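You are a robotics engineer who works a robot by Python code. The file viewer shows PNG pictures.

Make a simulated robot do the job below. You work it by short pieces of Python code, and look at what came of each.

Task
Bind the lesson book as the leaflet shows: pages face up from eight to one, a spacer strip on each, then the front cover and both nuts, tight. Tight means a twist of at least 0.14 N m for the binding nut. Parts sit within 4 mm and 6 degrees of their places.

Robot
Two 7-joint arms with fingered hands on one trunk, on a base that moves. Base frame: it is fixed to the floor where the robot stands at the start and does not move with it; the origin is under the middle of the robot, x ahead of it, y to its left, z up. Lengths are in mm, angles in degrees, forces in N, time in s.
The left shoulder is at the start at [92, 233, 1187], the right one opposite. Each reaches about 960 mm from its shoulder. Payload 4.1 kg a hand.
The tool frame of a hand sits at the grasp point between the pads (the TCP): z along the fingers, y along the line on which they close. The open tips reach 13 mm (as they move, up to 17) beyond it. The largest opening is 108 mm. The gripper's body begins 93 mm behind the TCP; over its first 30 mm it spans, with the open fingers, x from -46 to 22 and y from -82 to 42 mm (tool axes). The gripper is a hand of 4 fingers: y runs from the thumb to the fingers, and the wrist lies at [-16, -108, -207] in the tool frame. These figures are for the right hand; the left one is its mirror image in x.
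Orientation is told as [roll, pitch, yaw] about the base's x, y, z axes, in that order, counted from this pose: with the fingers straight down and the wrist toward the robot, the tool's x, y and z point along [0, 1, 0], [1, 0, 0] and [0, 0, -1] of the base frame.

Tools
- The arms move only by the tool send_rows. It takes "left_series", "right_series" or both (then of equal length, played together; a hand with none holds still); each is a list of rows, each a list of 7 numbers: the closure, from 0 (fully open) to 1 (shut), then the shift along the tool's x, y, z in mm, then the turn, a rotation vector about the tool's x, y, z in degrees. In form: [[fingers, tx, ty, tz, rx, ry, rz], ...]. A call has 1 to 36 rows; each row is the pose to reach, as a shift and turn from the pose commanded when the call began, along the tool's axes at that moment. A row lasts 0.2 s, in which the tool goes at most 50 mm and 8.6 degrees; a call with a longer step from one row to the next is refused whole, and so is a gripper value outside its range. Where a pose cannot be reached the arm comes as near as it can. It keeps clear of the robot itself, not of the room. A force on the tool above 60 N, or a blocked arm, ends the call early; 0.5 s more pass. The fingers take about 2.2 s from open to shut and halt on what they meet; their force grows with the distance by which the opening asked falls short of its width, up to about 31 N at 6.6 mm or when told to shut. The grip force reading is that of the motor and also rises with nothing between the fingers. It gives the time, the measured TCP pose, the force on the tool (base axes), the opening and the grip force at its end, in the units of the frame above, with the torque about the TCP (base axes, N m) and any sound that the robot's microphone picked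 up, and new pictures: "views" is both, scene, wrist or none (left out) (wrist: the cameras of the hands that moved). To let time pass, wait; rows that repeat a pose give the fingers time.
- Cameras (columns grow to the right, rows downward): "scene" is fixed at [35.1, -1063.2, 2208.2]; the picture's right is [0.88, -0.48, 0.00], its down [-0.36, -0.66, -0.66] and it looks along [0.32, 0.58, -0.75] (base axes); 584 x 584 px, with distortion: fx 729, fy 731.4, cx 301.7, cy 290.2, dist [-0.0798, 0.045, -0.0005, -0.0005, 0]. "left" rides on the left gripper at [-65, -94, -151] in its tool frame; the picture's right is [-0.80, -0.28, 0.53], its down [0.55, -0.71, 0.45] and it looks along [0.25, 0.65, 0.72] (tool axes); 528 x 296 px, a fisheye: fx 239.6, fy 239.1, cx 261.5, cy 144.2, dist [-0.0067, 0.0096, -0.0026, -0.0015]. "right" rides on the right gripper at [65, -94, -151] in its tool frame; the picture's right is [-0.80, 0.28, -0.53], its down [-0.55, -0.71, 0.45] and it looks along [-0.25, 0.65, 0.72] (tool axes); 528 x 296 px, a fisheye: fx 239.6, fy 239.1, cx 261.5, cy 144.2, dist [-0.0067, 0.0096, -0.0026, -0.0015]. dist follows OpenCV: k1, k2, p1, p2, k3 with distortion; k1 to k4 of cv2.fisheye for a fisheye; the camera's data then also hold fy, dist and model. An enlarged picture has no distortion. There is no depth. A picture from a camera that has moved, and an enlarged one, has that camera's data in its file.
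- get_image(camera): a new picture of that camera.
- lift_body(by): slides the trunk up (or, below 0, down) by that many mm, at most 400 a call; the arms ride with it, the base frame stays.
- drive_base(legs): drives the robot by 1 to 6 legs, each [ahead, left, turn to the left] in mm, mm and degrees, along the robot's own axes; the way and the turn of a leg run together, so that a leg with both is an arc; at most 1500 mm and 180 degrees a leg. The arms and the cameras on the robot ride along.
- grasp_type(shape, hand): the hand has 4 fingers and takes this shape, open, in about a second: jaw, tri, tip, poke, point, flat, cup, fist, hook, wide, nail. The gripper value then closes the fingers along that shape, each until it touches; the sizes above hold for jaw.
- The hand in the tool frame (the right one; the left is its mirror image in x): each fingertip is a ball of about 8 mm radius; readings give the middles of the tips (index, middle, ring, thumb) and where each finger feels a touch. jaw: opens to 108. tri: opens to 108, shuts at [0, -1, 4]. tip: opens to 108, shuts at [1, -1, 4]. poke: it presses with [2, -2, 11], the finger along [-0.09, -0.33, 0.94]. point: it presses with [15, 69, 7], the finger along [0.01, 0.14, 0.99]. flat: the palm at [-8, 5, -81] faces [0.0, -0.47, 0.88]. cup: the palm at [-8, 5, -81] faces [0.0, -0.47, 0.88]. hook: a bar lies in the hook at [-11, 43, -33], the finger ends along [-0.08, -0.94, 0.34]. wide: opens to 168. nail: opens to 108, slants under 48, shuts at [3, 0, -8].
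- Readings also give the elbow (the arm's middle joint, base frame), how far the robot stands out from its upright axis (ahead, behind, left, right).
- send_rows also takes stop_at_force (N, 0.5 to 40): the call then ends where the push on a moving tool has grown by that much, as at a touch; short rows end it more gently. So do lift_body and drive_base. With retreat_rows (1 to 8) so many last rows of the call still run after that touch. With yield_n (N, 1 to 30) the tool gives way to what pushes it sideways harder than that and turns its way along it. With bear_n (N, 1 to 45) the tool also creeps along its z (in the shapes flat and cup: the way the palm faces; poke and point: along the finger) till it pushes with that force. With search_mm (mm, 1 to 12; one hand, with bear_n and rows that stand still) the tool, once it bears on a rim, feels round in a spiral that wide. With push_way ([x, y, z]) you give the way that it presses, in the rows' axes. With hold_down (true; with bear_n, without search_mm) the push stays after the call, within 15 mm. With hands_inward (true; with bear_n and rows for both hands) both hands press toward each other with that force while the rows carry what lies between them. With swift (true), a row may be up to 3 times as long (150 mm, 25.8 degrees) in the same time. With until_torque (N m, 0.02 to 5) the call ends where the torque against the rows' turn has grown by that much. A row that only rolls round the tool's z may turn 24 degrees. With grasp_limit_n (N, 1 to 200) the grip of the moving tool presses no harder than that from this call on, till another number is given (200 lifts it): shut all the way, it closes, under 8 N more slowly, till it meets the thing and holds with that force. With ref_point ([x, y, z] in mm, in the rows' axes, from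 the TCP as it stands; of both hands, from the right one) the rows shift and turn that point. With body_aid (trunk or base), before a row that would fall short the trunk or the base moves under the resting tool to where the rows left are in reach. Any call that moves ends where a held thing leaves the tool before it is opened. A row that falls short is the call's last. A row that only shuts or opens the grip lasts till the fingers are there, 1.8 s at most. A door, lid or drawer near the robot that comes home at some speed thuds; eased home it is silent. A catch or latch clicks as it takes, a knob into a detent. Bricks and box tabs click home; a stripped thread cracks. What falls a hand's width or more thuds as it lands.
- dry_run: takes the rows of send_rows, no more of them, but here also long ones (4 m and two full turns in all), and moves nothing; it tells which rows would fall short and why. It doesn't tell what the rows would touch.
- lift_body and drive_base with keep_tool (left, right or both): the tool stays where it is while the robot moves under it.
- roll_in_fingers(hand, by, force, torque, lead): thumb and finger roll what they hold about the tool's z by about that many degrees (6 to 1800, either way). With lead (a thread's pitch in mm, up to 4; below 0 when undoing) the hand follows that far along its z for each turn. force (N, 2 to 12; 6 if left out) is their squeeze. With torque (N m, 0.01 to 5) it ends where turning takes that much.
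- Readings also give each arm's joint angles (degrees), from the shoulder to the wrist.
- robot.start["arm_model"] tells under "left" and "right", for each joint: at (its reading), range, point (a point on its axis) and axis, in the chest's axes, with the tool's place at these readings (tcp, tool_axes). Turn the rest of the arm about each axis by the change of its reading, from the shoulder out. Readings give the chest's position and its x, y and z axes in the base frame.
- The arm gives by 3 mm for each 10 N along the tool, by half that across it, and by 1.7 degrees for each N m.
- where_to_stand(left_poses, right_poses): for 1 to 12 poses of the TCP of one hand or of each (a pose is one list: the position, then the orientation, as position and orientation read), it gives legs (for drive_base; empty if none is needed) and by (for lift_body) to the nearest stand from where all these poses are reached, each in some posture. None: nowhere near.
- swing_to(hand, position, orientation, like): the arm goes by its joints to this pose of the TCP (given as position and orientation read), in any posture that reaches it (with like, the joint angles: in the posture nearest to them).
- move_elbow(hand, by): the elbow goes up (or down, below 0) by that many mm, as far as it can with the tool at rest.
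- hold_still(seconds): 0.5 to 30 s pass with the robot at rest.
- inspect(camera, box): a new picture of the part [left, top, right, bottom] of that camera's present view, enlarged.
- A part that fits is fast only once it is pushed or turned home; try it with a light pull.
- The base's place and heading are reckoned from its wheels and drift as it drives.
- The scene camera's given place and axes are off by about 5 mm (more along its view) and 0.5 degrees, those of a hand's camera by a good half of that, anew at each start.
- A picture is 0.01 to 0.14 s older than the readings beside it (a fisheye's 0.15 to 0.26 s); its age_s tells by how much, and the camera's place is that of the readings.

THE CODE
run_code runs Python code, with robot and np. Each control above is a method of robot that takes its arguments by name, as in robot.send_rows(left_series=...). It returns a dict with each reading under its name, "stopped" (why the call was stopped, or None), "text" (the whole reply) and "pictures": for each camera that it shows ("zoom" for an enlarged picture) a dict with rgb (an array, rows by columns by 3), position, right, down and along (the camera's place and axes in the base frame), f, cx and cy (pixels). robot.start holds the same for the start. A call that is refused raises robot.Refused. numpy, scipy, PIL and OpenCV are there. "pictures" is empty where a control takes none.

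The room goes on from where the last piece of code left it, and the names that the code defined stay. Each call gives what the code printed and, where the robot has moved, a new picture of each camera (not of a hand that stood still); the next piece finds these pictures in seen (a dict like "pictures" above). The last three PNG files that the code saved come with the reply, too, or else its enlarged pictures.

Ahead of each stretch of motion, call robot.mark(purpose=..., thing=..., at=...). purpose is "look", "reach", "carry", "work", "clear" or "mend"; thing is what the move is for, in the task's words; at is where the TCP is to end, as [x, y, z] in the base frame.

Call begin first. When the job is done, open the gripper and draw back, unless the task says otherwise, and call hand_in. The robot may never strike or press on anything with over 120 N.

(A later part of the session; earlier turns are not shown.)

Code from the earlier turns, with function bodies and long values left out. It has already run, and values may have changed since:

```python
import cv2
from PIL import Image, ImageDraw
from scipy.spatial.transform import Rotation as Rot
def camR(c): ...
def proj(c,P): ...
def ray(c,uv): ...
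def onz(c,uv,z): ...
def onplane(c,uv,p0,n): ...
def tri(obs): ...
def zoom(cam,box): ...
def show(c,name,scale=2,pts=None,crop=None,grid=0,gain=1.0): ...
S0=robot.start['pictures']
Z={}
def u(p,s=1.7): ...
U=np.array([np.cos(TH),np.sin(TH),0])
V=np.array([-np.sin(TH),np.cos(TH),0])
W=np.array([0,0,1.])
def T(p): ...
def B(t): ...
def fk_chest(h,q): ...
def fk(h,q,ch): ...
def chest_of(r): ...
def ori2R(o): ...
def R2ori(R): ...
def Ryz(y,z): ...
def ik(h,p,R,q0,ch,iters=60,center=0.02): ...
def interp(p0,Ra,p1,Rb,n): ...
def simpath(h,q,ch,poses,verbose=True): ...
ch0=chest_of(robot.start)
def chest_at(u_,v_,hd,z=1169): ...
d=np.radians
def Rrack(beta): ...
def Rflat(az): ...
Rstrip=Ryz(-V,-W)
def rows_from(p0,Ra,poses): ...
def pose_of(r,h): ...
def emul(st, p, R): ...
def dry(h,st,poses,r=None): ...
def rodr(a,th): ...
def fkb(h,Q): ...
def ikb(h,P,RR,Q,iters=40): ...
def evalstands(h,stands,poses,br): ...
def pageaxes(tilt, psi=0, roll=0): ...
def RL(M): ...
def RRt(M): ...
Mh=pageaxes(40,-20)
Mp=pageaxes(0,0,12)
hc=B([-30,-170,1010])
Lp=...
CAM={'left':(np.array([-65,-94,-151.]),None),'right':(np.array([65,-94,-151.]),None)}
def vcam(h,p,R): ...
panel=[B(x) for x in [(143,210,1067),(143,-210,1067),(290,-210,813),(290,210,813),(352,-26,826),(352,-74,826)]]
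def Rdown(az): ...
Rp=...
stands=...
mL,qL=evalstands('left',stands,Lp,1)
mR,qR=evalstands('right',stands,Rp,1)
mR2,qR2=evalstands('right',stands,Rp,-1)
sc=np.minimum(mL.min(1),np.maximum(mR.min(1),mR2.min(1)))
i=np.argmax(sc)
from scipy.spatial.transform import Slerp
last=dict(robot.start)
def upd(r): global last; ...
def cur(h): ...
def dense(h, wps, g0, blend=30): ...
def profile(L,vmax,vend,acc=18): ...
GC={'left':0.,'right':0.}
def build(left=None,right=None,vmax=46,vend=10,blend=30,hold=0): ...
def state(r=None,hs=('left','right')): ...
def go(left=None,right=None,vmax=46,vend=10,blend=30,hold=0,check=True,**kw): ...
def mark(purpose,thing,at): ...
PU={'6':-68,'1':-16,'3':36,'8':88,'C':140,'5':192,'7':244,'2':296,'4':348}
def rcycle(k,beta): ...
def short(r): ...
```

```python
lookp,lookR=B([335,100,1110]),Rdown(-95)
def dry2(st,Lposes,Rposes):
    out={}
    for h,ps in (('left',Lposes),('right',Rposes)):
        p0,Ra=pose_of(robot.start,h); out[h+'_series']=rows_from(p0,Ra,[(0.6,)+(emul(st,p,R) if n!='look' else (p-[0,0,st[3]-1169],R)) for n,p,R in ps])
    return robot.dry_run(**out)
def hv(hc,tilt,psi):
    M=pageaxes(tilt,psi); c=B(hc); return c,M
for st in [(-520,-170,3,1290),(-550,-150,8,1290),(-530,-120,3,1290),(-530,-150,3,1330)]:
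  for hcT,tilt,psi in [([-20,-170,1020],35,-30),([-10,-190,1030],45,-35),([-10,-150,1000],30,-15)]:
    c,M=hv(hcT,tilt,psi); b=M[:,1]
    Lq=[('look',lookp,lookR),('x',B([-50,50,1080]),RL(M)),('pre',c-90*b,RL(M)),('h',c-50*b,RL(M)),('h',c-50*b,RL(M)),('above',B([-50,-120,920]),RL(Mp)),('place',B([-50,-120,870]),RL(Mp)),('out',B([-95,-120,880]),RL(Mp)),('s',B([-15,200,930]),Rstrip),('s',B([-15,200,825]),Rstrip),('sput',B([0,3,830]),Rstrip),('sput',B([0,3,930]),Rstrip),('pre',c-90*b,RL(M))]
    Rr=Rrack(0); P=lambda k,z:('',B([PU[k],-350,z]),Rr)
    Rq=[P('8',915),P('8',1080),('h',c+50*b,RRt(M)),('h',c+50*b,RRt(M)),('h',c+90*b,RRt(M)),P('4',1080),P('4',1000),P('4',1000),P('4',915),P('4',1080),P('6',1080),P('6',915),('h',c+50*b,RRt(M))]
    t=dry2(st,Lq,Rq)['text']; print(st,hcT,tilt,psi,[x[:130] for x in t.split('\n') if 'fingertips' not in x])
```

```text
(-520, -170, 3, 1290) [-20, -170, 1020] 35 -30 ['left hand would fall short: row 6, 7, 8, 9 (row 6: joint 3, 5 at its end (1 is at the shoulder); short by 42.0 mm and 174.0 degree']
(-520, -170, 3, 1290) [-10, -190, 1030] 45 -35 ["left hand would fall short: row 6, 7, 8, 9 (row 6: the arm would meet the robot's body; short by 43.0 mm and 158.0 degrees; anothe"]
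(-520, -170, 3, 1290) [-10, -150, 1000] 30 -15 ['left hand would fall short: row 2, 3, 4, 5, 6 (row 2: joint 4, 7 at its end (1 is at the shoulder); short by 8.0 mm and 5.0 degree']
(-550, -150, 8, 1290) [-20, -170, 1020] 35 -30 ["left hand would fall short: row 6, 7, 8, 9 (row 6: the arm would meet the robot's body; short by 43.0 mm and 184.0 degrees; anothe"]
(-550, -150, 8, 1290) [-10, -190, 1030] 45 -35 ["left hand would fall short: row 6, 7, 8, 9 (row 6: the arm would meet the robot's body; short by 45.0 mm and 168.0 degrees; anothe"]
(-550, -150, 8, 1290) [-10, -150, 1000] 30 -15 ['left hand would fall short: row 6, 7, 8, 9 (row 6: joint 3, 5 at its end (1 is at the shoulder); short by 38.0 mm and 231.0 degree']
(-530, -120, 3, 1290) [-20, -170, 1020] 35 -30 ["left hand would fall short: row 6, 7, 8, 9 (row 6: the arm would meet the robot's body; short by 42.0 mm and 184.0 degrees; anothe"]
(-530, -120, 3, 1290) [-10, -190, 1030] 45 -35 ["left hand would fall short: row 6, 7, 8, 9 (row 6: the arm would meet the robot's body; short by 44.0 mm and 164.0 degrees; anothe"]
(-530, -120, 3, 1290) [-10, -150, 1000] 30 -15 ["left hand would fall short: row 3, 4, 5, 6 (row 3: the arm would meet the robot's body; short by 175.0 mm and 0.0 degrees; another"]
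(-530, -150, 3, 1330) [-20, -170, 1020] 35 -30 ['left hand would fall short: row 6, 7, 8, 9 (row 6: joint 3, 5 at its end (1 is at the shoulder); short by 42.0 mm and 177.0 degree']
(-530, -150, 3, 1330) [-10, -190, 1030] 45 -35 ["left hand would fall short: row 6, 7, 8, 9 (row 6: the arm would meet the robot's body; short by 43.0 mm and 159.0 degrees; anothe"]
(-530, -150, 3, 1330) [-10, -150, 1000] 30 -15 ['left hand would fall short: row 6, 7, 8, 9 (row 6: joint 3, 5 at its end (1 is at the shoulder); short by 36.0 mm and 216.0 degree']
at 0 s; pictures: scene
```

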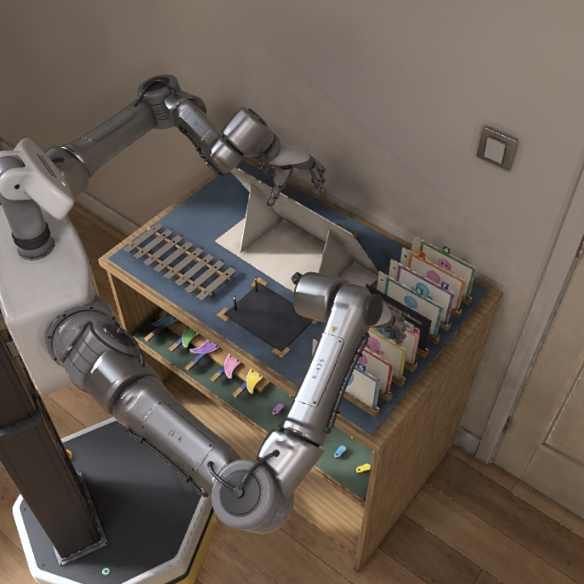

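```python
st=(-550,-150,8,1290); c,M=hv([-20,-170,1020],35,-30); b=M[:,1]
def dryL(st,ps):
    p0,Ra=pose_of(robot.start,'left'); rows=rows_from(p0,Ra,[(0.6,)+(emul(st,p,R) if n!='look' else (p-[0,0,st[3]-1169],R)) for n,p,R in ps])
    return robot.dry_run(left_series=rows)['text'].split('\n')[0],rows
seq=[('look',lookp,lookR),('x',B([-50,50,1080]),RL(M)),('pre',c-90*b,RL(M)),('h',c-50*b,RL(M)),('above',B([-50,-120,920]),RL(Mp))]
t,rows=dryL(st,seq); print(t); print(np.round(rows))
print(dryL(st,seq[1:])[0]); print(dryL(st,seq[:1]+seq[4:])[0]); print(dryL(st,seq[4:])[0])
mid=('mid',B([-60,-130,960]),RL(pageaxes(15,-10,5)))
print(dryL(st,seq[:4]+[mid]+seq[4:])[0])
ch=chest_at(*st)
q,_=simpath('left',robot.start['left_joint angles'],(ch0[0]+[0,0,121],ch0[1]),seq[:1])
q,_=simpath('left',q,ch,seq[1:])
```

```text
left hand would fall short: row 5 (row 5: the arm would meet the robot's body; short by 43.0 mm and 185.0 degrees; another posture of the arm reaches the last pose; with body_aid the robot looks for a place from which the rows are in reach)
[[   1.  230.  133.  118.   -0.    0.   72.]
 [   1.   83. -107.  149.   47. -138.  -72.]
 [   1.  -93. -166.  261.   47. -138.  -72.]
 [   1. -114. -140.  238.   47. -138.  -72.]
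 [   1.  -85. -130.  309.  -22.  124.  125.]]
every row is in reach
every row is in reach
every row is in reach
left hand would fall short: row 6 (row 6: joint 5 at its end (1 is at the shoulder); short by 39.0 mm and 324.0 degrees; another posture of the arm reaches the last pose; with body_aid the robot looks for a place from which the rows are in reach)
look     [ 72  53 -52  67 108 -75 -47] err 0.0 elb [  77  399 1287] wr [ 360  206 1317]
x        [ 29  65 -74 122 -72 -36 -55] err 0.0 elb [-404  437 1138] wr [-259  152 1050]
pre      [ 22  32 -82 106 -74 -46 -73] err 0.0 elb [-382  286  979] wr [-293  -31  938]
h        [ 24  29 -79 106 -68 -44 -79] err 0.0 elb [-363  269  977] wr [-264  -48  961]
above    [  17   15  -73  114  -28  -80 -100] err 0.0 elb [-391  178  933] wr [-257 -113 1029]
at 0 s; pictures: scene
```

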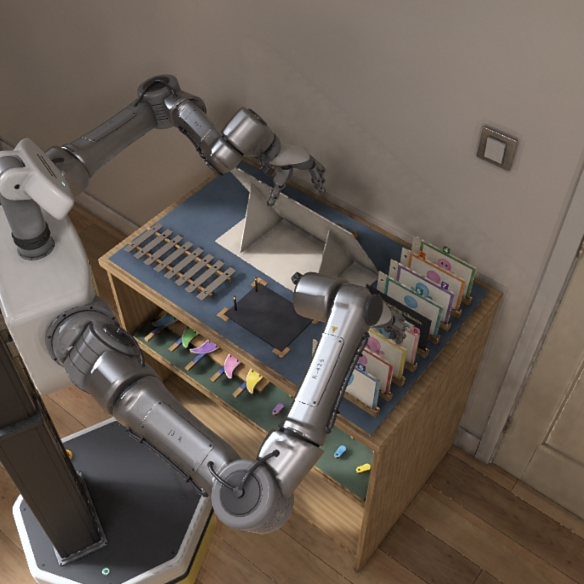

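```python
def rows_from(p0,Ra,poses):
    out=[]; prev=np.zeros(3)
    for g,p,R in poses:
        rv=np.degrees(Rot.from_matrix(Ra.T@R).as_rotvec()); n=np.linalg.norm(rv)
        if n>100:
            alt=rv*(n-360)/n
            if np.linalg.norm(alt-prev)<np.linalg.norm(rv-prev): rv=alt
        prev=rv
        out.append([float(g)]+[float(x) for x in Ra.T@(p-p0)]+[float(x) for x in rv])
    return out
for st in [(-520,-170,3,1290),(-550,-150,8,1290),(-530,-120,3,1290),(-530,-150,3,1330)]:
  for hcT,tilt,psi in [([-20,-170,1020],35,-30),([-10,-190,1030],45,-35),([-10,-150,1000],30,-15)]:
    c,M=hv(hcT,tilt,psi); b=M[:,1]
    Lq=[('look',lookp,lookR),('x',B([-20,30,1060]),RL(pageaxes(0,-40))),('pre',c-90*b,RL(M)),('h',c-50*b,RL(M)),('h',c-50*b,RL(M)),('above',B([-50,-120,920]),RL(Mp)),('place',B([-50,-120,870]),RL(Mp)),('out',B([-95,-120,880]),RL(Mp)),('s',B([-15,200,930]),Rstrip),('s',B([-15,200,825]),Rstrip),('sput',B([0,3,830]),Rstrip),('sput',B([0,3,930]),Rstrip),('pre',c-90*b,RL(M))]
    Rr=Rrack(0); P=lambda k,z:('',B([PU[k],-350,z]),Rr)
    Rq=[P('8',915),P('8',1080),('h',c+50*b,RRt(M)),('h',c+50*b,RRt(M)),('h',c+90*b,RRt(M)),P('4',1080),P('4',1000),P('4',1000),P('4',915),P('4',1080),P('6',1080),P('6',915),('h',c+50*b,RRt(M))]
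    t=dry2(st,Lq,Rq)['text']; print(st,hcT,tilt,psi,[x[:130] for x in t.split('\n') if 'fingertips' not in x])
```

```text
(-520, -170, 3, 1290) [-20, -170, 1020] 35 -30 ['every row is in reach']
(-520, -170, 3, 1290) [-10, -190, 1030] 45 -35 ['every row is in reach']
(-520, -170, 3, 1290) [-10, -150, 1000] 30 -15 ['every row is in reach']
(-550, -150, 8, 1290) [-20, -170, 1020] 35 -30 ['every row is in reach']
(-550, -150, 8, 1290) [-10, -190, 1030] 45 -35 ['every row is in reach']
(-550, -150, 8, 1290) [-10, -150, 1000] 30 -15 ['every row is in reach']
(-530, -120, 3, 1290) [-20, -170, 1020] 35 -30 ['every row is in reach']
(-530, -120, 3, 1290) [-10, -190, 1030] 45 -35 ['every row is in reach']
(-530, -120, 3, 1290) [-10, -150, 1000] 30 -15 ['every row is in reach']
(-530, -150, 3, 1330) [-20, -170, 1020] 35 -30 ['every row is in reach']
(-530, -150, 3, 1330) [-10, -190, 1030] 45 -35 ['every row is in reach']
(-530, -150, 3, 1330) [-10, -150, 1000] 30 -15 ['every row is in reach']
at 0 s; pictures: scene
```

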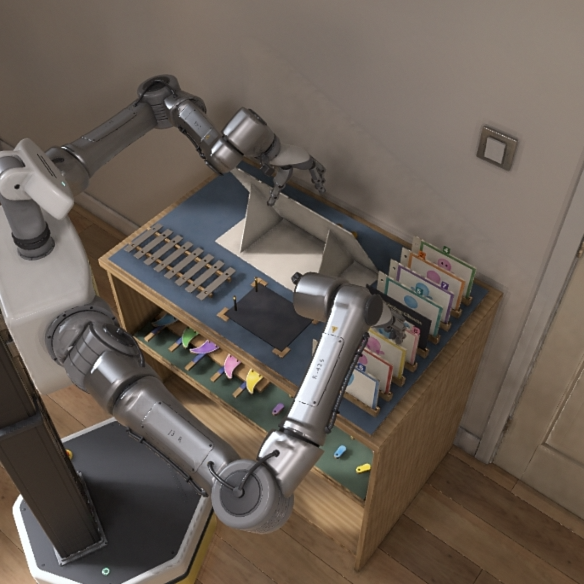

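```python
mark('look','leaflet',lookp)
r=upd(robot.lift_body(by=120)); state()
r=go(left=[(0.0,lookp,lookR)],views='both')
print(r['text'])
```

```text
left T [ 124.7  -60.7 1226.1] ori [0.0, 0.1, 0.1] F [0.4, -0.1, 0.3] tq [0.02, -0.06, 0.03] open 107.6 grip 0.0 q [ 84  45 -59 119  61 -99  86]
right T [-119.1 -425.4 1222.7] ori [0.2, 0.2, 0.0] F [0.0, -1.0, 0.1] tq [-0.03, -0.02, 0.0] open 107.7 grip 0.0 q [  40   86  -12  110 -101   84 -147]
t 5.5 rows 12 stopped None []
left T [ 336.6  100.6 1111.8] ori [0.1, 0.2, -72.1] F [-0.5, 0.1, -0.2] tq [0.03, -0.02, 0.02] open 107.6 grip 0.0 q [ 70  52 -46  68 104 -78 -45]
time_s: 5.5
left_position: [761.3, 279.2, 1111.8]
left_orientation: [0.1, 0.2, -72.1]
left_contact_force: [-0.5, 0.1, -0.2]
left_ft_torque: [0.03, -0.02, 0.02]
left_opening: 107.6
left_gripper_force: 0.0
left_shape: jaw
left_fingertips: [[-8.5, 61.5, 4.0], [9.6, 60.9, 4.2], [28.1, 62.6, 0.5], [7.4, -61.1, 1.5]]
left_joint angles: [69.8, 52.2, -46.5, 68.5, 103.6, -77.7, -45.1]
left_elbow: [407.0, 453.0, 1276.8]
right_position: [545.2, -380.2, 1224.2]
right_orientation: [0.2, 0.1, 0.0]
right_contact_force: [-0.3, 0.1, -0.9]
right_ft_torque: [0.01, -0.01, 0.0]
right_opening: 107.7
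right_gripper_force: 0.1
right_shape: jaw
right_fingertips: [[9.2, 61.1, 4.3], [-10.1, 62.1, 3.9], [-28.2, 62.3, -0.7], [-6.8, -60.8, 2.5]]
right_joint angles: [40.4, 85.7, -11.7, 110.4, -100.8, 83.7, -147.0]
right_elbow: [203.2, -601.9, 1310.5]
left joints allow a turn about the tool's z of: [30.0, -200.0]
trunk travel left (down, up): [-795.0, 145.0]
robot x, y, heading: [-2.5, 0.4, 0.2]
stands out: [822.0, 289.0, 532.0, 678.0]
chest position: [4.8, -0.8, 1289.3]
chest axes: [[1.0, 0.0, -0.0043], [0.0, 1.0, 0.0006], [0.0043, -0.0006, 1.0]]
at 6 s; pictures: scene, right, left
```

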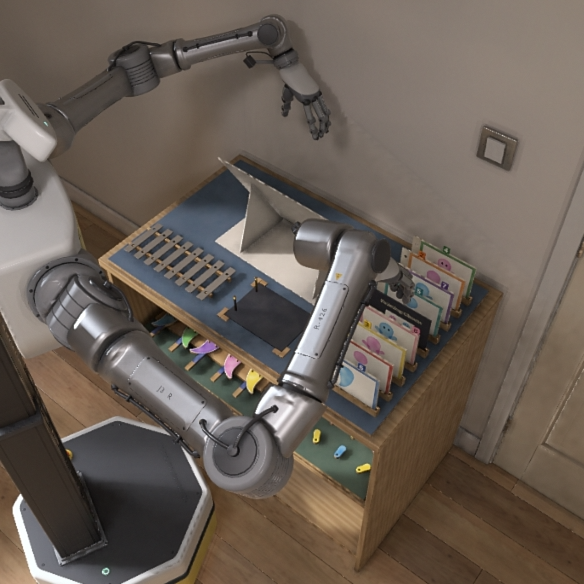

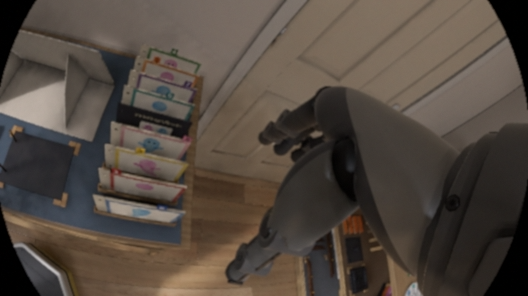

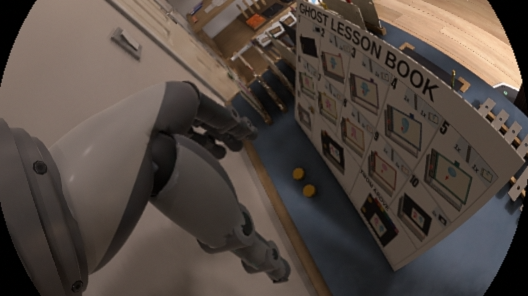

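```python
LK=dict(seen)
zs=[]
for x0 in range(285,480,60):
    for y0 in range(0,250,60):
        y1=min(y0+80,296); zs.append(zoom('left',[x0,y0,min(x0+80,528),y1]))
print([round(z['f']) for z in zs])
def ortho(cams,p0,e1,e2,n1,n2,res):
    xs,ys=np.meshgrid(np.arange(int(n1/res))*res,np.arange(int(n2/res))*res)
    P=p0+xs[...,None]*e1+ys[...,None]*e2; out=np.zeros(xs.shape+(3,),np.uint8); best=np.zeros(xs.shape)
    for c in cams:
        uv=proj(c,P.reshape(-1,3)).reshape(xs.shape+(2,)).astype(np.float32); H,Wd=c['rgb'].shape[:2]
        front=((P-c['position'])@np.array(c['along']))>0 if c.get('model')!='fisheye' else True
        m=np.minimum(np.minimum(uv[...,0],Wd-1-uv[...,0]),np.minimum(uv[...,1],H-1-uv[...,1]))
        sc=np.where((m>0)&front,c['f']+np.minimum(m,100),0)
        im=cv2.remap(c['rgb'],uv[...,0],uv[...,1],cv2.INTER_CUBIC); k=sc>best; out[k]=im[k]; best=np.maximum(best,sc)
    return out
e2=B([290,0,813])-B([143,0,1067]); e2/=np.linalg.norm(e2)
im=ortho(zs+[LK['left']],B([146,-225,1067])-10*e2,V,e2,450,315,0.25)
im=np.clip(im*1.9,0,255).astype(np.uint8)
Image.fromarray(im).resize((1200,840),Image.LANCZOS).save('a.png'); Image.fromarray(im[640:,:1100]).save('b.png'); Image.fromarray(im[500:,700:]).save('c.png')
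```

```text
[1122, 1369, 1417, 1270, 1199, 888, 1064, 1124, 979, 877, 528, 688, 745, 609, 319, 298, 249, 226, 272, 338]
at 6 s; pictures: a.png, b.png, c.png
```

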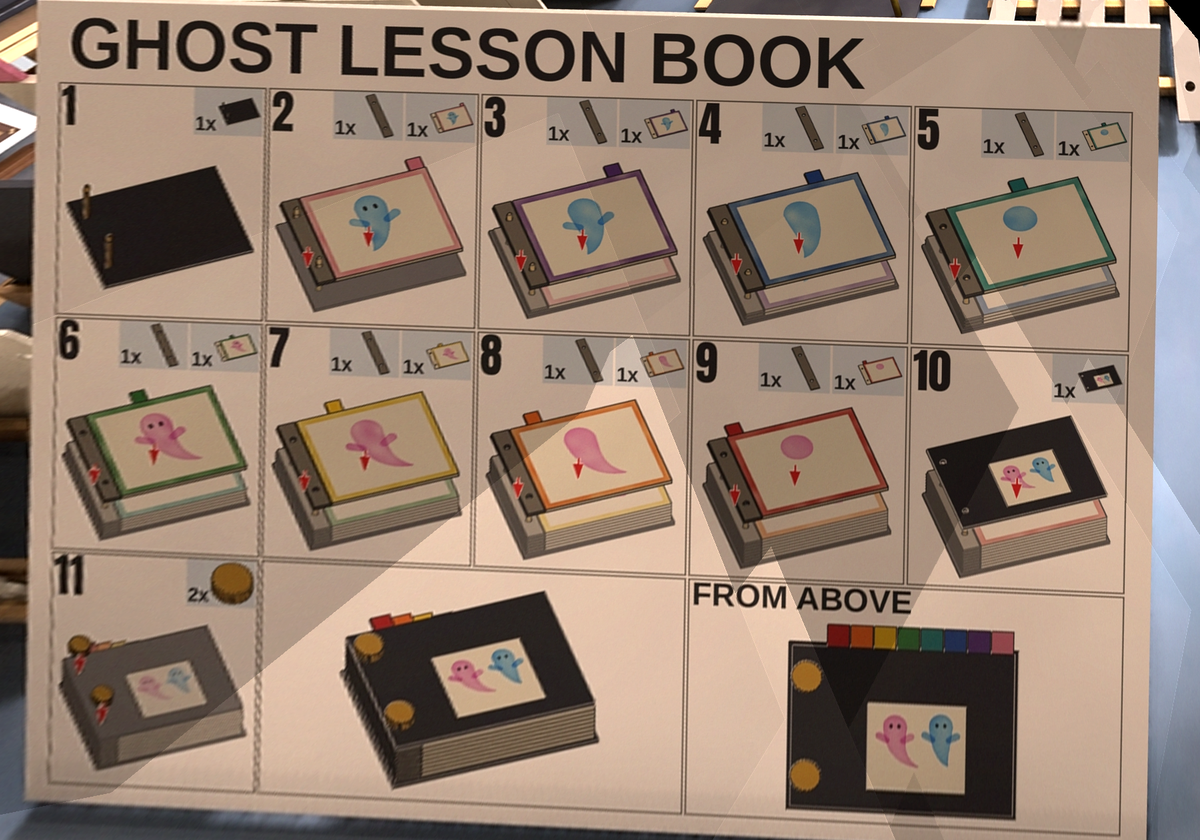

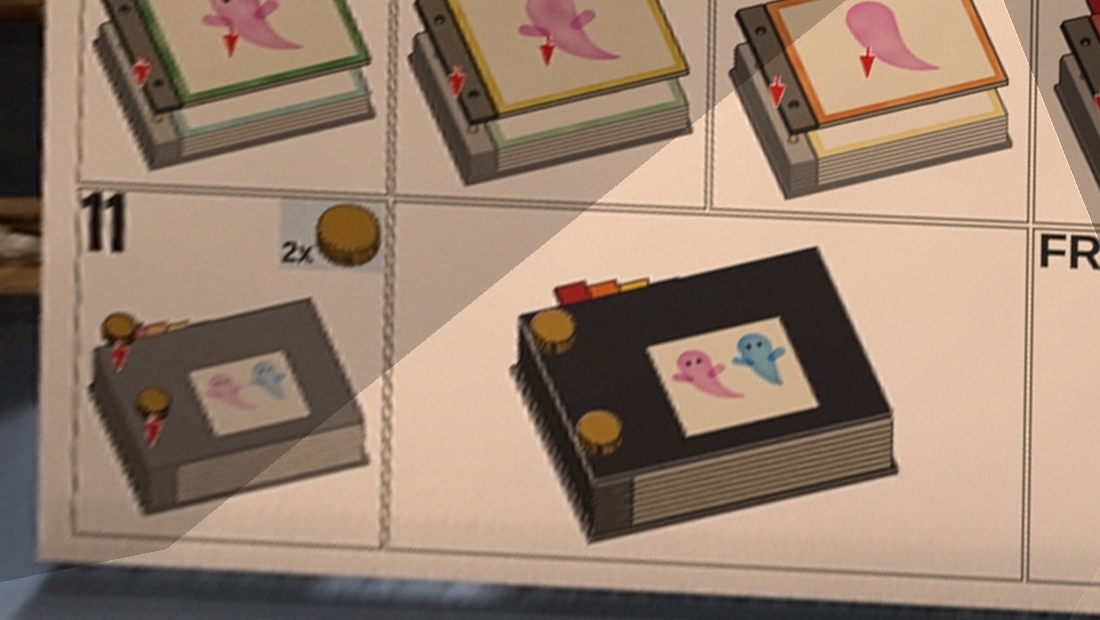

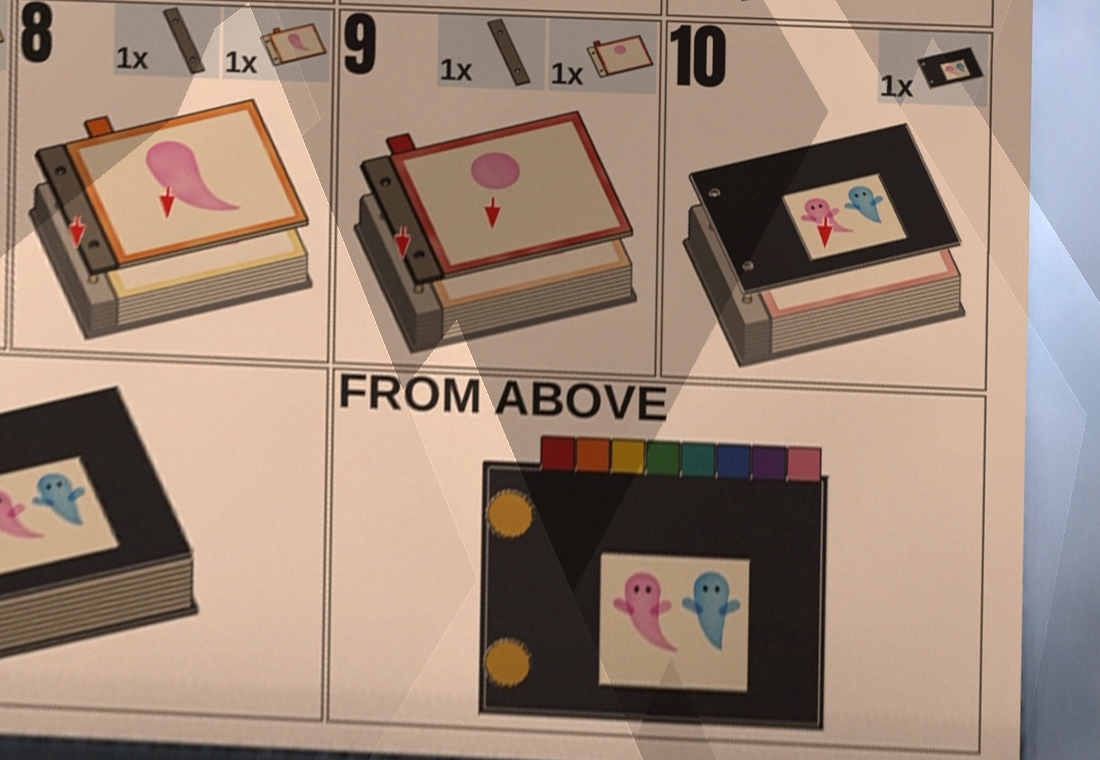

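```python
Z['l2_nuts']=zoom('left',[280,158,328,206])
Z['s2_rack']=zoom('scene',[330,315,435,420])
Z['r2_rack']=zoom('right',[90,110,200,230])
Z['r2_jig']=zoom('right',[20,115,100,215])
Z['r2_rackb']=zoom('right',[110,35,210,135])
show(Z['l2_nuts'],'a.png',1.5,grid=50,gain=1.5); show(Z['s2_rack'],'b.png',1.7,grid=50); show(Z['r2_rack'],'c.png',1.7,grid=50)
```

```text
at 6 s; pictures: a.png, b.png, c.png
```

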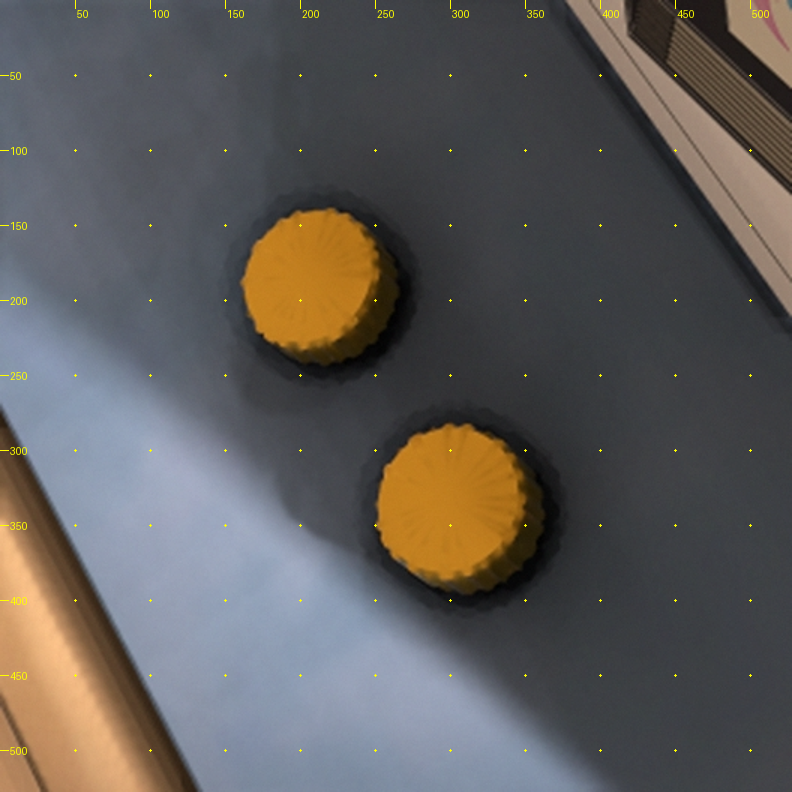

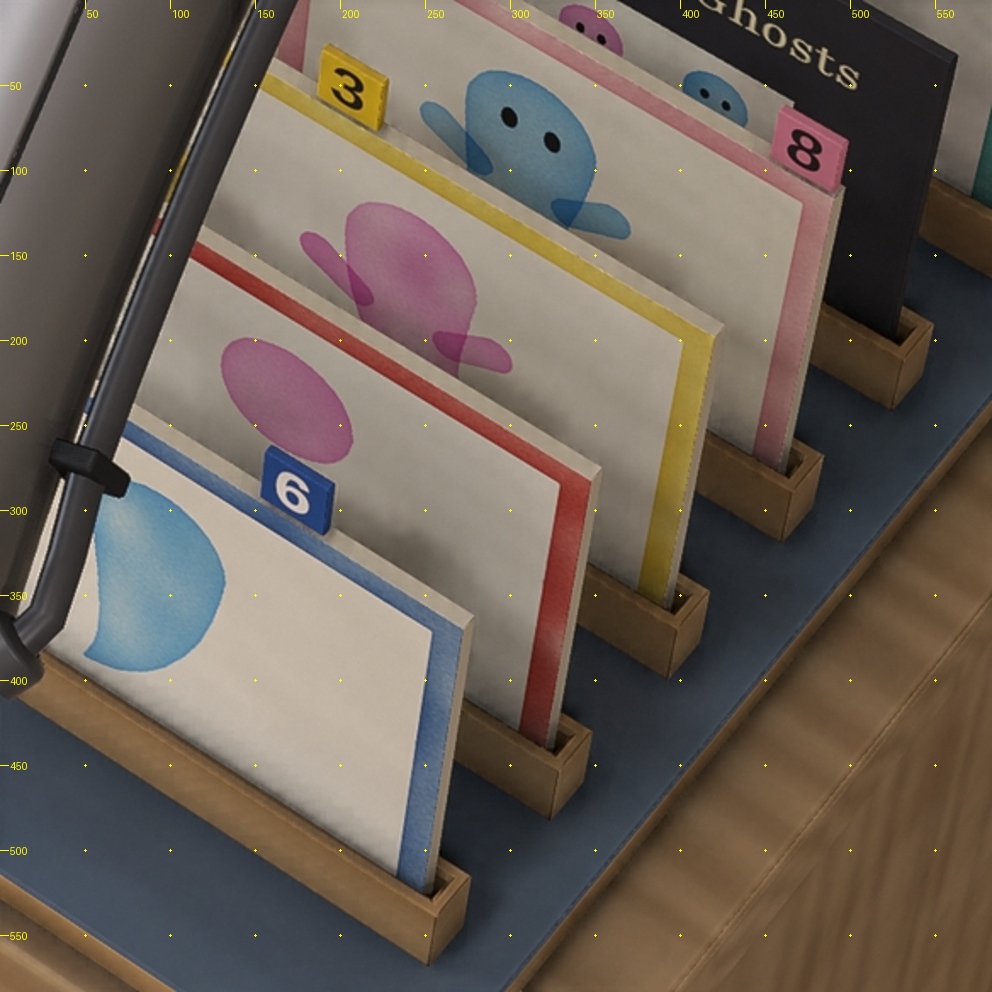

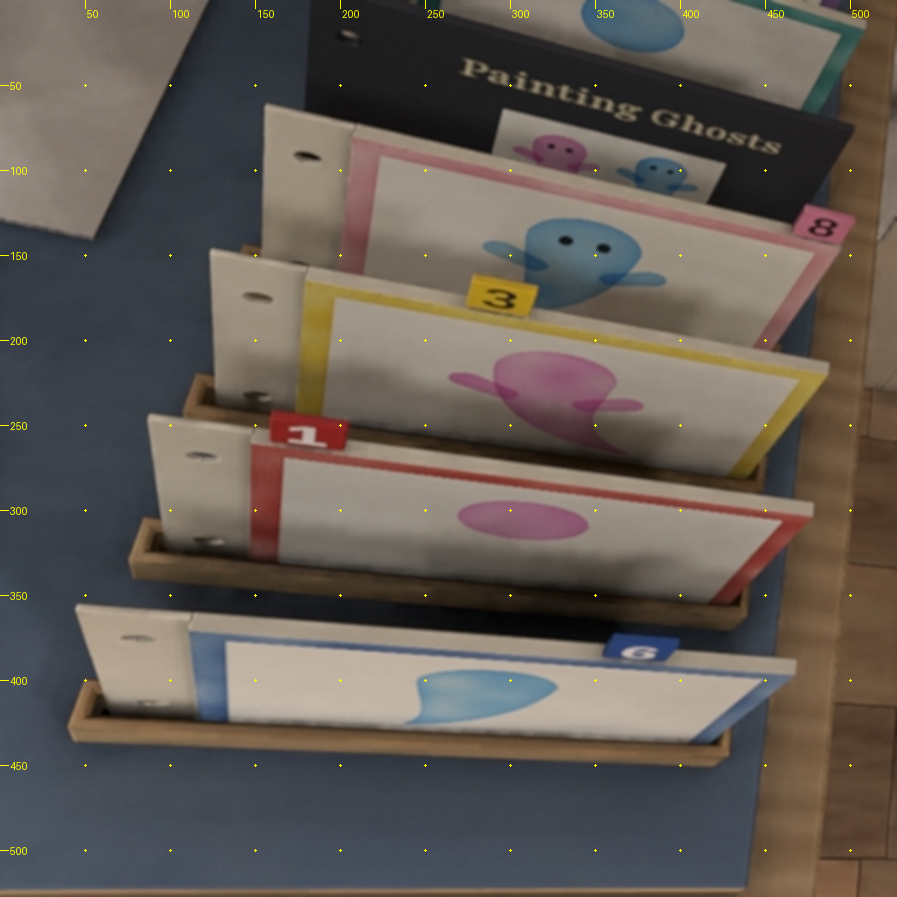

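```python
print('nuts',T(tri([(Z['l2_nuts'],u((311,273),1.5)),(Z['l_nuts'],u((240,311)))])[0]),T(tri([(Z['l2_nuts'],u((451,502),1.5)),(Z['l_nuts'],u((175,397)))])[0]))
mark('reach','page 8',B([43,-493,1224]))
r=upd(robot.drive_base(legs=[[-6,-297,26.6]])); print(r['text']); state()
print(T(list(r['robot x, y, heading'][:2])+[0]))
```

```text
nuts [356.33 -74.41 822.06] [356.83 -25.38 819.47]
time_s: 8.1
left_position: [626.1, 294.2, 1111.9]
left_orientation: [0.0, 0.2, -46.1]
left_contact_force: [-0.4, -0.1, -0.4]
left_ft_torque: [0.0, -0.01, 0.01]
left_opening: 107.6
left_gripper_force: 0.0
left_shape: jaw
left_fingertips: [[-8.5, 61.5, 4.0], [9.6, 60.9, 4.2], [28.1, 62.6, 0.5], [7.4, -61.1, 1.5]]
left_joint angles: [69.8, 52.2, -46.5, 68.5, 103.6, -77.7, -45.0]
left_elbow: [226.9, 297.6, 1275.1]
right_position: [720.6, -393.2, 1223.9]
right_orientation: [0.0, 0.1, 26.0]
right_contact_force: [1.1, 0.7, -0.1]
right_ft_torque: [0.01, 0.02, 0.01]
right_opening: 107.7
right_gripper_force: 0.1
right_shape: jaw
right_fingertips: [[9.2, 61.1, 4.3], [-10.1, 62.1, 3.9], [-28.2, 62.3, -0.7], [-6.8, -60.8, 2.5]]
right_joint angles: [40.4, 85.7, -11.7, 110.4, -100.7, 83.7, -147.0]
right_elbow: [508.3, -745.3, 1311.1]
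trunk travel left (down, up): [-796.0, 144.0]
robot x, y, heading: [63.1, -291.1, 25.9]
stands out: [822.0, 289.0, 531.0, 679.0]
chest position: [69.1, -289.1, 1290.3]
chest axes: [[0.8985, 0.439, -0.0043], [-0.439, 0.8985, 0.0013], [0.0044, 0.0007, 1.0]]
left T [ 217.8  166.8 1111.9] ori [0.0, 0.2, -46.1] F [-0.4, -0.1, -0.4] tq [0.0, -0.01, 0.01] open 107.6 grip 0.0 q [ 70  52 -46  68 104 -78 -45]
right T [  38.5 -503.5 1223.9] ori [0.0, 0.1, 26.0] F [1.1, 0.7, -0.1] tq [0.01, 0.02, 0.01] open 107.7 grip 0.1 q [  40   86  -12  110 -101   84 -147]
[-528.05 -154.55    0.  ]
at 8 s; pictures: scene, right, left
```

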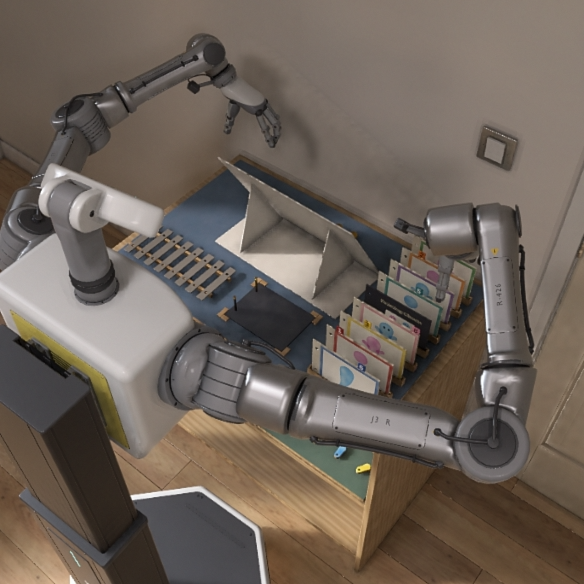

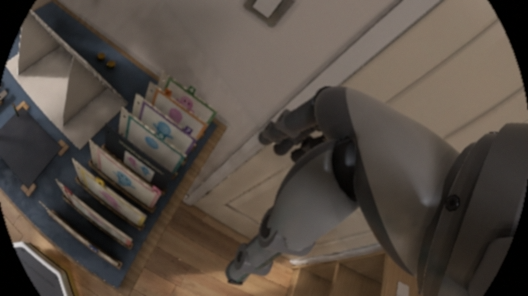

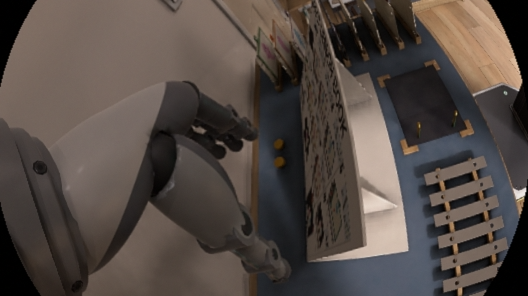

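```python
Z['l3_jig']=zoom('left',[380,55,480,160])
Z['l3_str']=zoom('left',[420,150,500,230])
Z['l3_nuts']=zoom('left',[256,128,304,176])
Z['r3_jig']=zoom('right',[10,100,90,200])
Z['r3_rack']=zoom('right',[60,110,180,240])
Z['r3_rackb']=zoom('right',[90,45,220,175])
Z['s3_jig']=zoom('scene',[212,262,326,376])
Z['s3_rack']=zoom('scene',[305,280,440,415])
for k in Z: print(k,round(Z[k]['f']),end='; ')
show(Z['l3_jig'],'a.png',1.7,grid=50); show(Z['r3_jig'],'b.png',1.7,grid=50); show(Z['s3_rack'],'c.png',1.7,grid=50)
```

```text
s_jig 4252; l_jig 373; r_jig 466; s_rack1 4016; s_rack2 3843; r_rack 574; s_str 3520; s_stand 2120; l_nuts 715; s_sw 3455; r_all 123; l_all 123; s_floor 2064; l2_nuts 1970; s2_rack 4026; r2_rack 800; r2_jig 602; r2_rackb 903; l3_jig 615; l3_str 588; l3_nuts 1970; r3_jig 560; r3_rack 613; r3_rackb 688; s3_jig 3728; s3_rack 3136;
at 8 s; pictures: a.png, b.png, c.png
```

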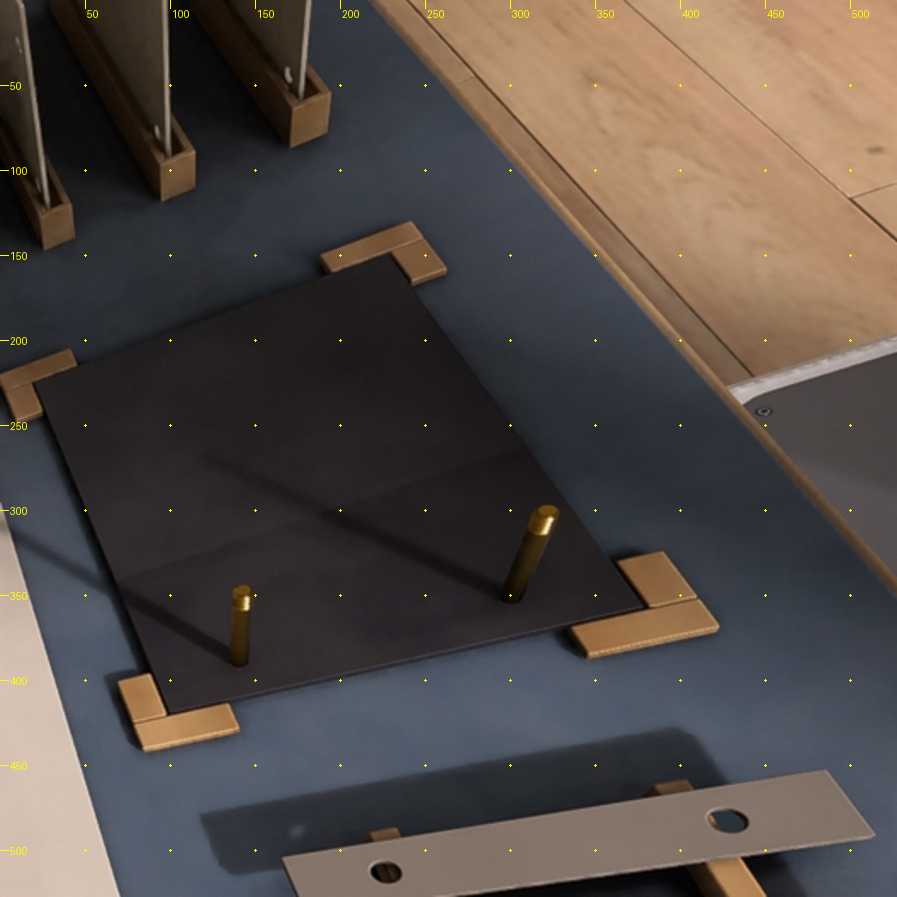

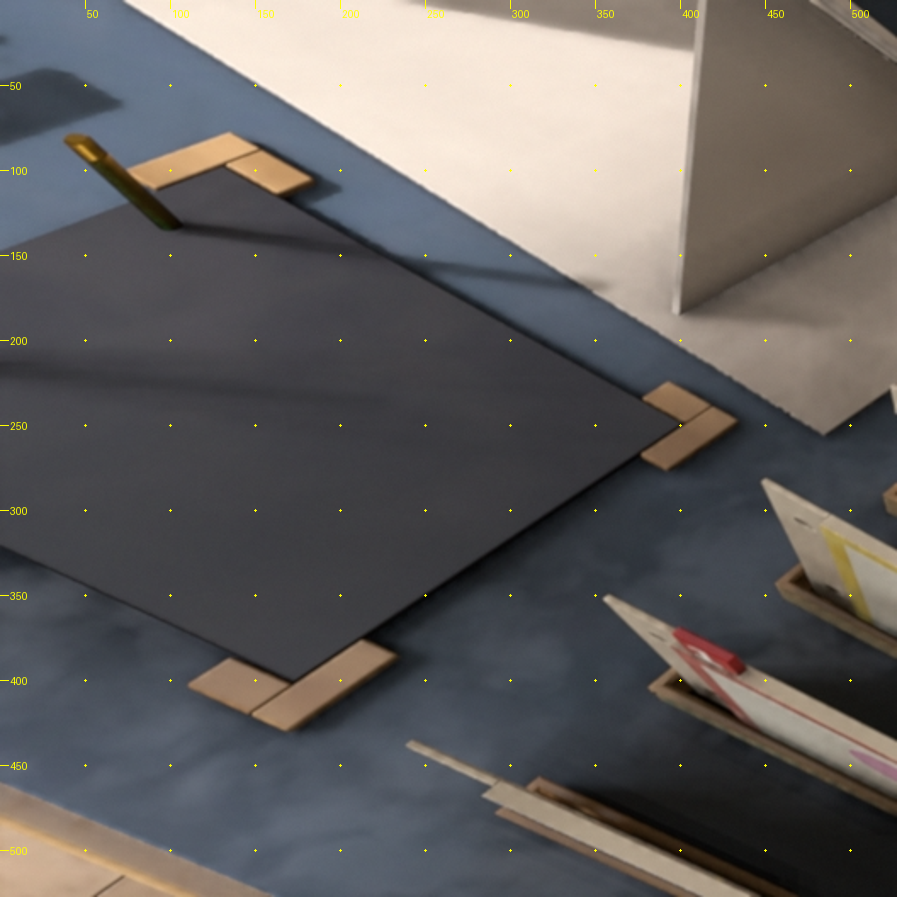

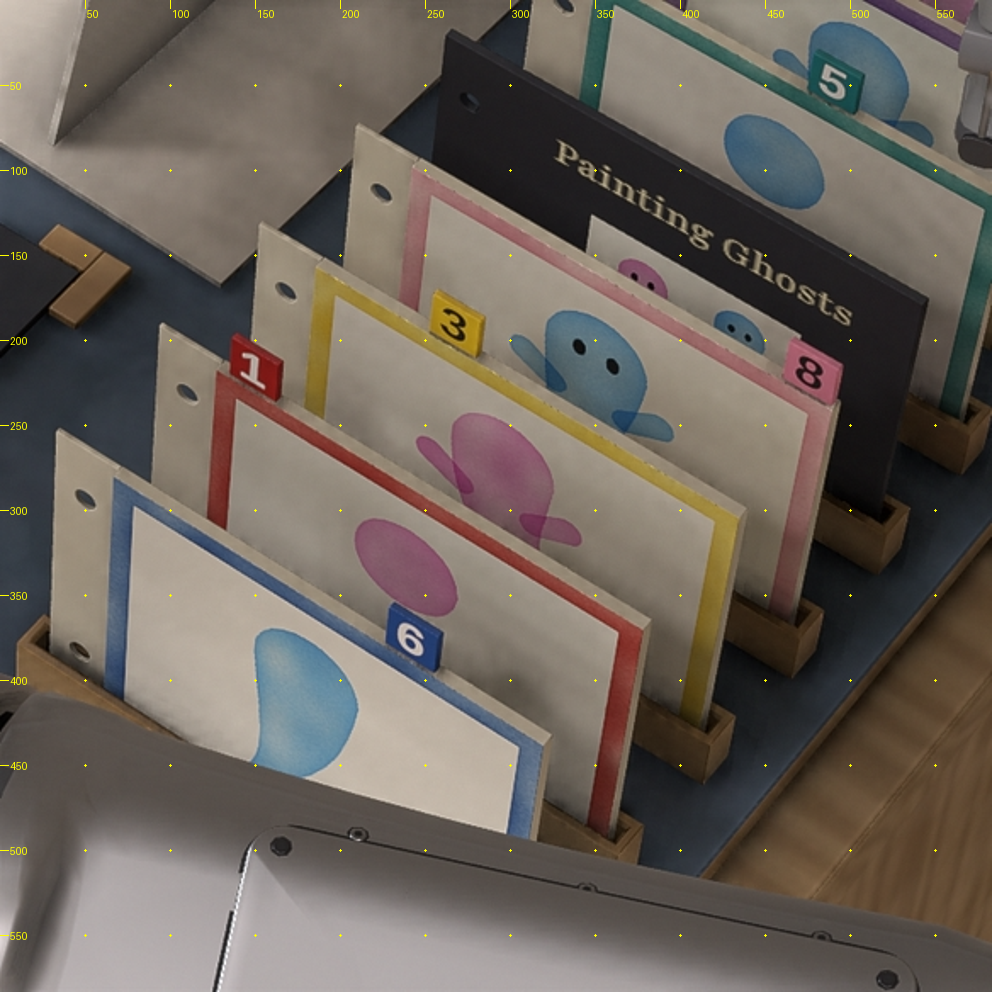

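```python
OBS=[]
def add(view,scale,**pts):
    for n,p in pts.items(): OBS.append((view,n,np.array(u(p,scale))))
add('s_jig',1.7,NLo=(20,494),NRo=(669,917),FLo=(435,126),NLl=(102,420),NLs=(112,557),NRl=(750,835),NRs=(569,853),FLl=(356,196),FLs=(524,182),pn=(195,310),pf=(405,123),s1f=(118,91))
add('l_jig',1.7,NLo=(388,834),NLl=(305,742),NLs=(433,773),NRo=(689,419),NRl=(584,360),NRs=(646,479),FLo=(63,470),FLl=(110,523),FLs=(95,430),FRo=(280,184),FRl=(339,218),FRs=(248,226),pn=(320,708),pf=(137,508),s1f=(58,667),s1n=(214,880))
add('r_jig',1.7,NRo=(376,724),NRl=(419,645),NRs=(252,716),FRo=(557,390),FRl=(528,445),FRs=(467,371),h6=(666,642),h1=(716,513),h3=(758,405),h8=(794,314),hC=(823,236),c6=(618,610),c1=(676,475),c3=(723,362),c8=(764,267))
add('l3_jig',1.7,NLo=(719,627),NLl=(588,656),NLs=(664,552),NRo=(412,222),NRl=(321,254),NRs=(446,269),FLo=(145,749),FLl=(239,730),FLs=(118,680),FRl=(71,350),pn=(546,511),pf=(243,591),s1f=(386,871),s1n=(728,820))
add('r3_jig',1.7,FLo=(230,132),FLs=(314,180),FRo=(738,421),FRl=(666,469),FRs=(668,381),NRo=(289,730),NRl=(398,655),NRs=(189,685),pf=(76,138),c6=(408,743),c1=(605,596),c3=(763,480))
add('s3_rack',1.7,FRo=(131,268),FRl=(75,325),FRs=(57,225),h6=(85,497),h1=(187,392),h3=(286,290),h8=(381,192),hC=(469,101),c6=(58,429),c1=(161,324),c3=(260,222),c8=(357,124),e6=(548,738),e1=(648,621),e3=(743,511),eC=(926,300))
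add('r2_rack',1.7,h6=(137,637),h1=(201,455),h3=(257,296),h8=(307,156),c6=(76,604),c1=(149,415),c3=(211,249),c8=(266,104),e6=(796,667),e1=(812,508),e3=(828,368),eC=(853,127))
add('r_rack',1.7,h8=(377,626),h3=(333,739),h1=(283,874),hC=(414,531),h5=(447,442),h7=(477,366),h2=(502,300),h4=(525,241),c4=(507,181),c2=(482,240),c7=(452,307),e4=(857,364),e2=(854,421),e7=(851,484),e5=(847,555),eC=(842,634))
add('s_rack1',1.7,h4=(343,160),h2=(238,268),h7=(131,380),h5=(19,495),c4=(320,75),c2=(213,182),c7=(104,293),e4=(910,382),e2=(809,499),e7=(705,619),e5=(597,746),eC=(486,874))
add('s_str',1.7,s1f=(883,571),s1n=(709,720),pn=(948,752),NLo=(803,907))
add('l_nuts',1.7,n2=(240,311),n1=(175,397)); add('l2_nuts',1.5,n2=(311,273),n1=(451,502))
show(Z['l3_nuts'],'a.png',1.5,grid=50,gain=1.5); show(Z['r3_rackb'],'b.png',1.7,grid=50);show(Z['l3_str'],'c.png',1.7,grid=50)
```

```text
at 8 s; pictures: a.png, b.png, c.png
```

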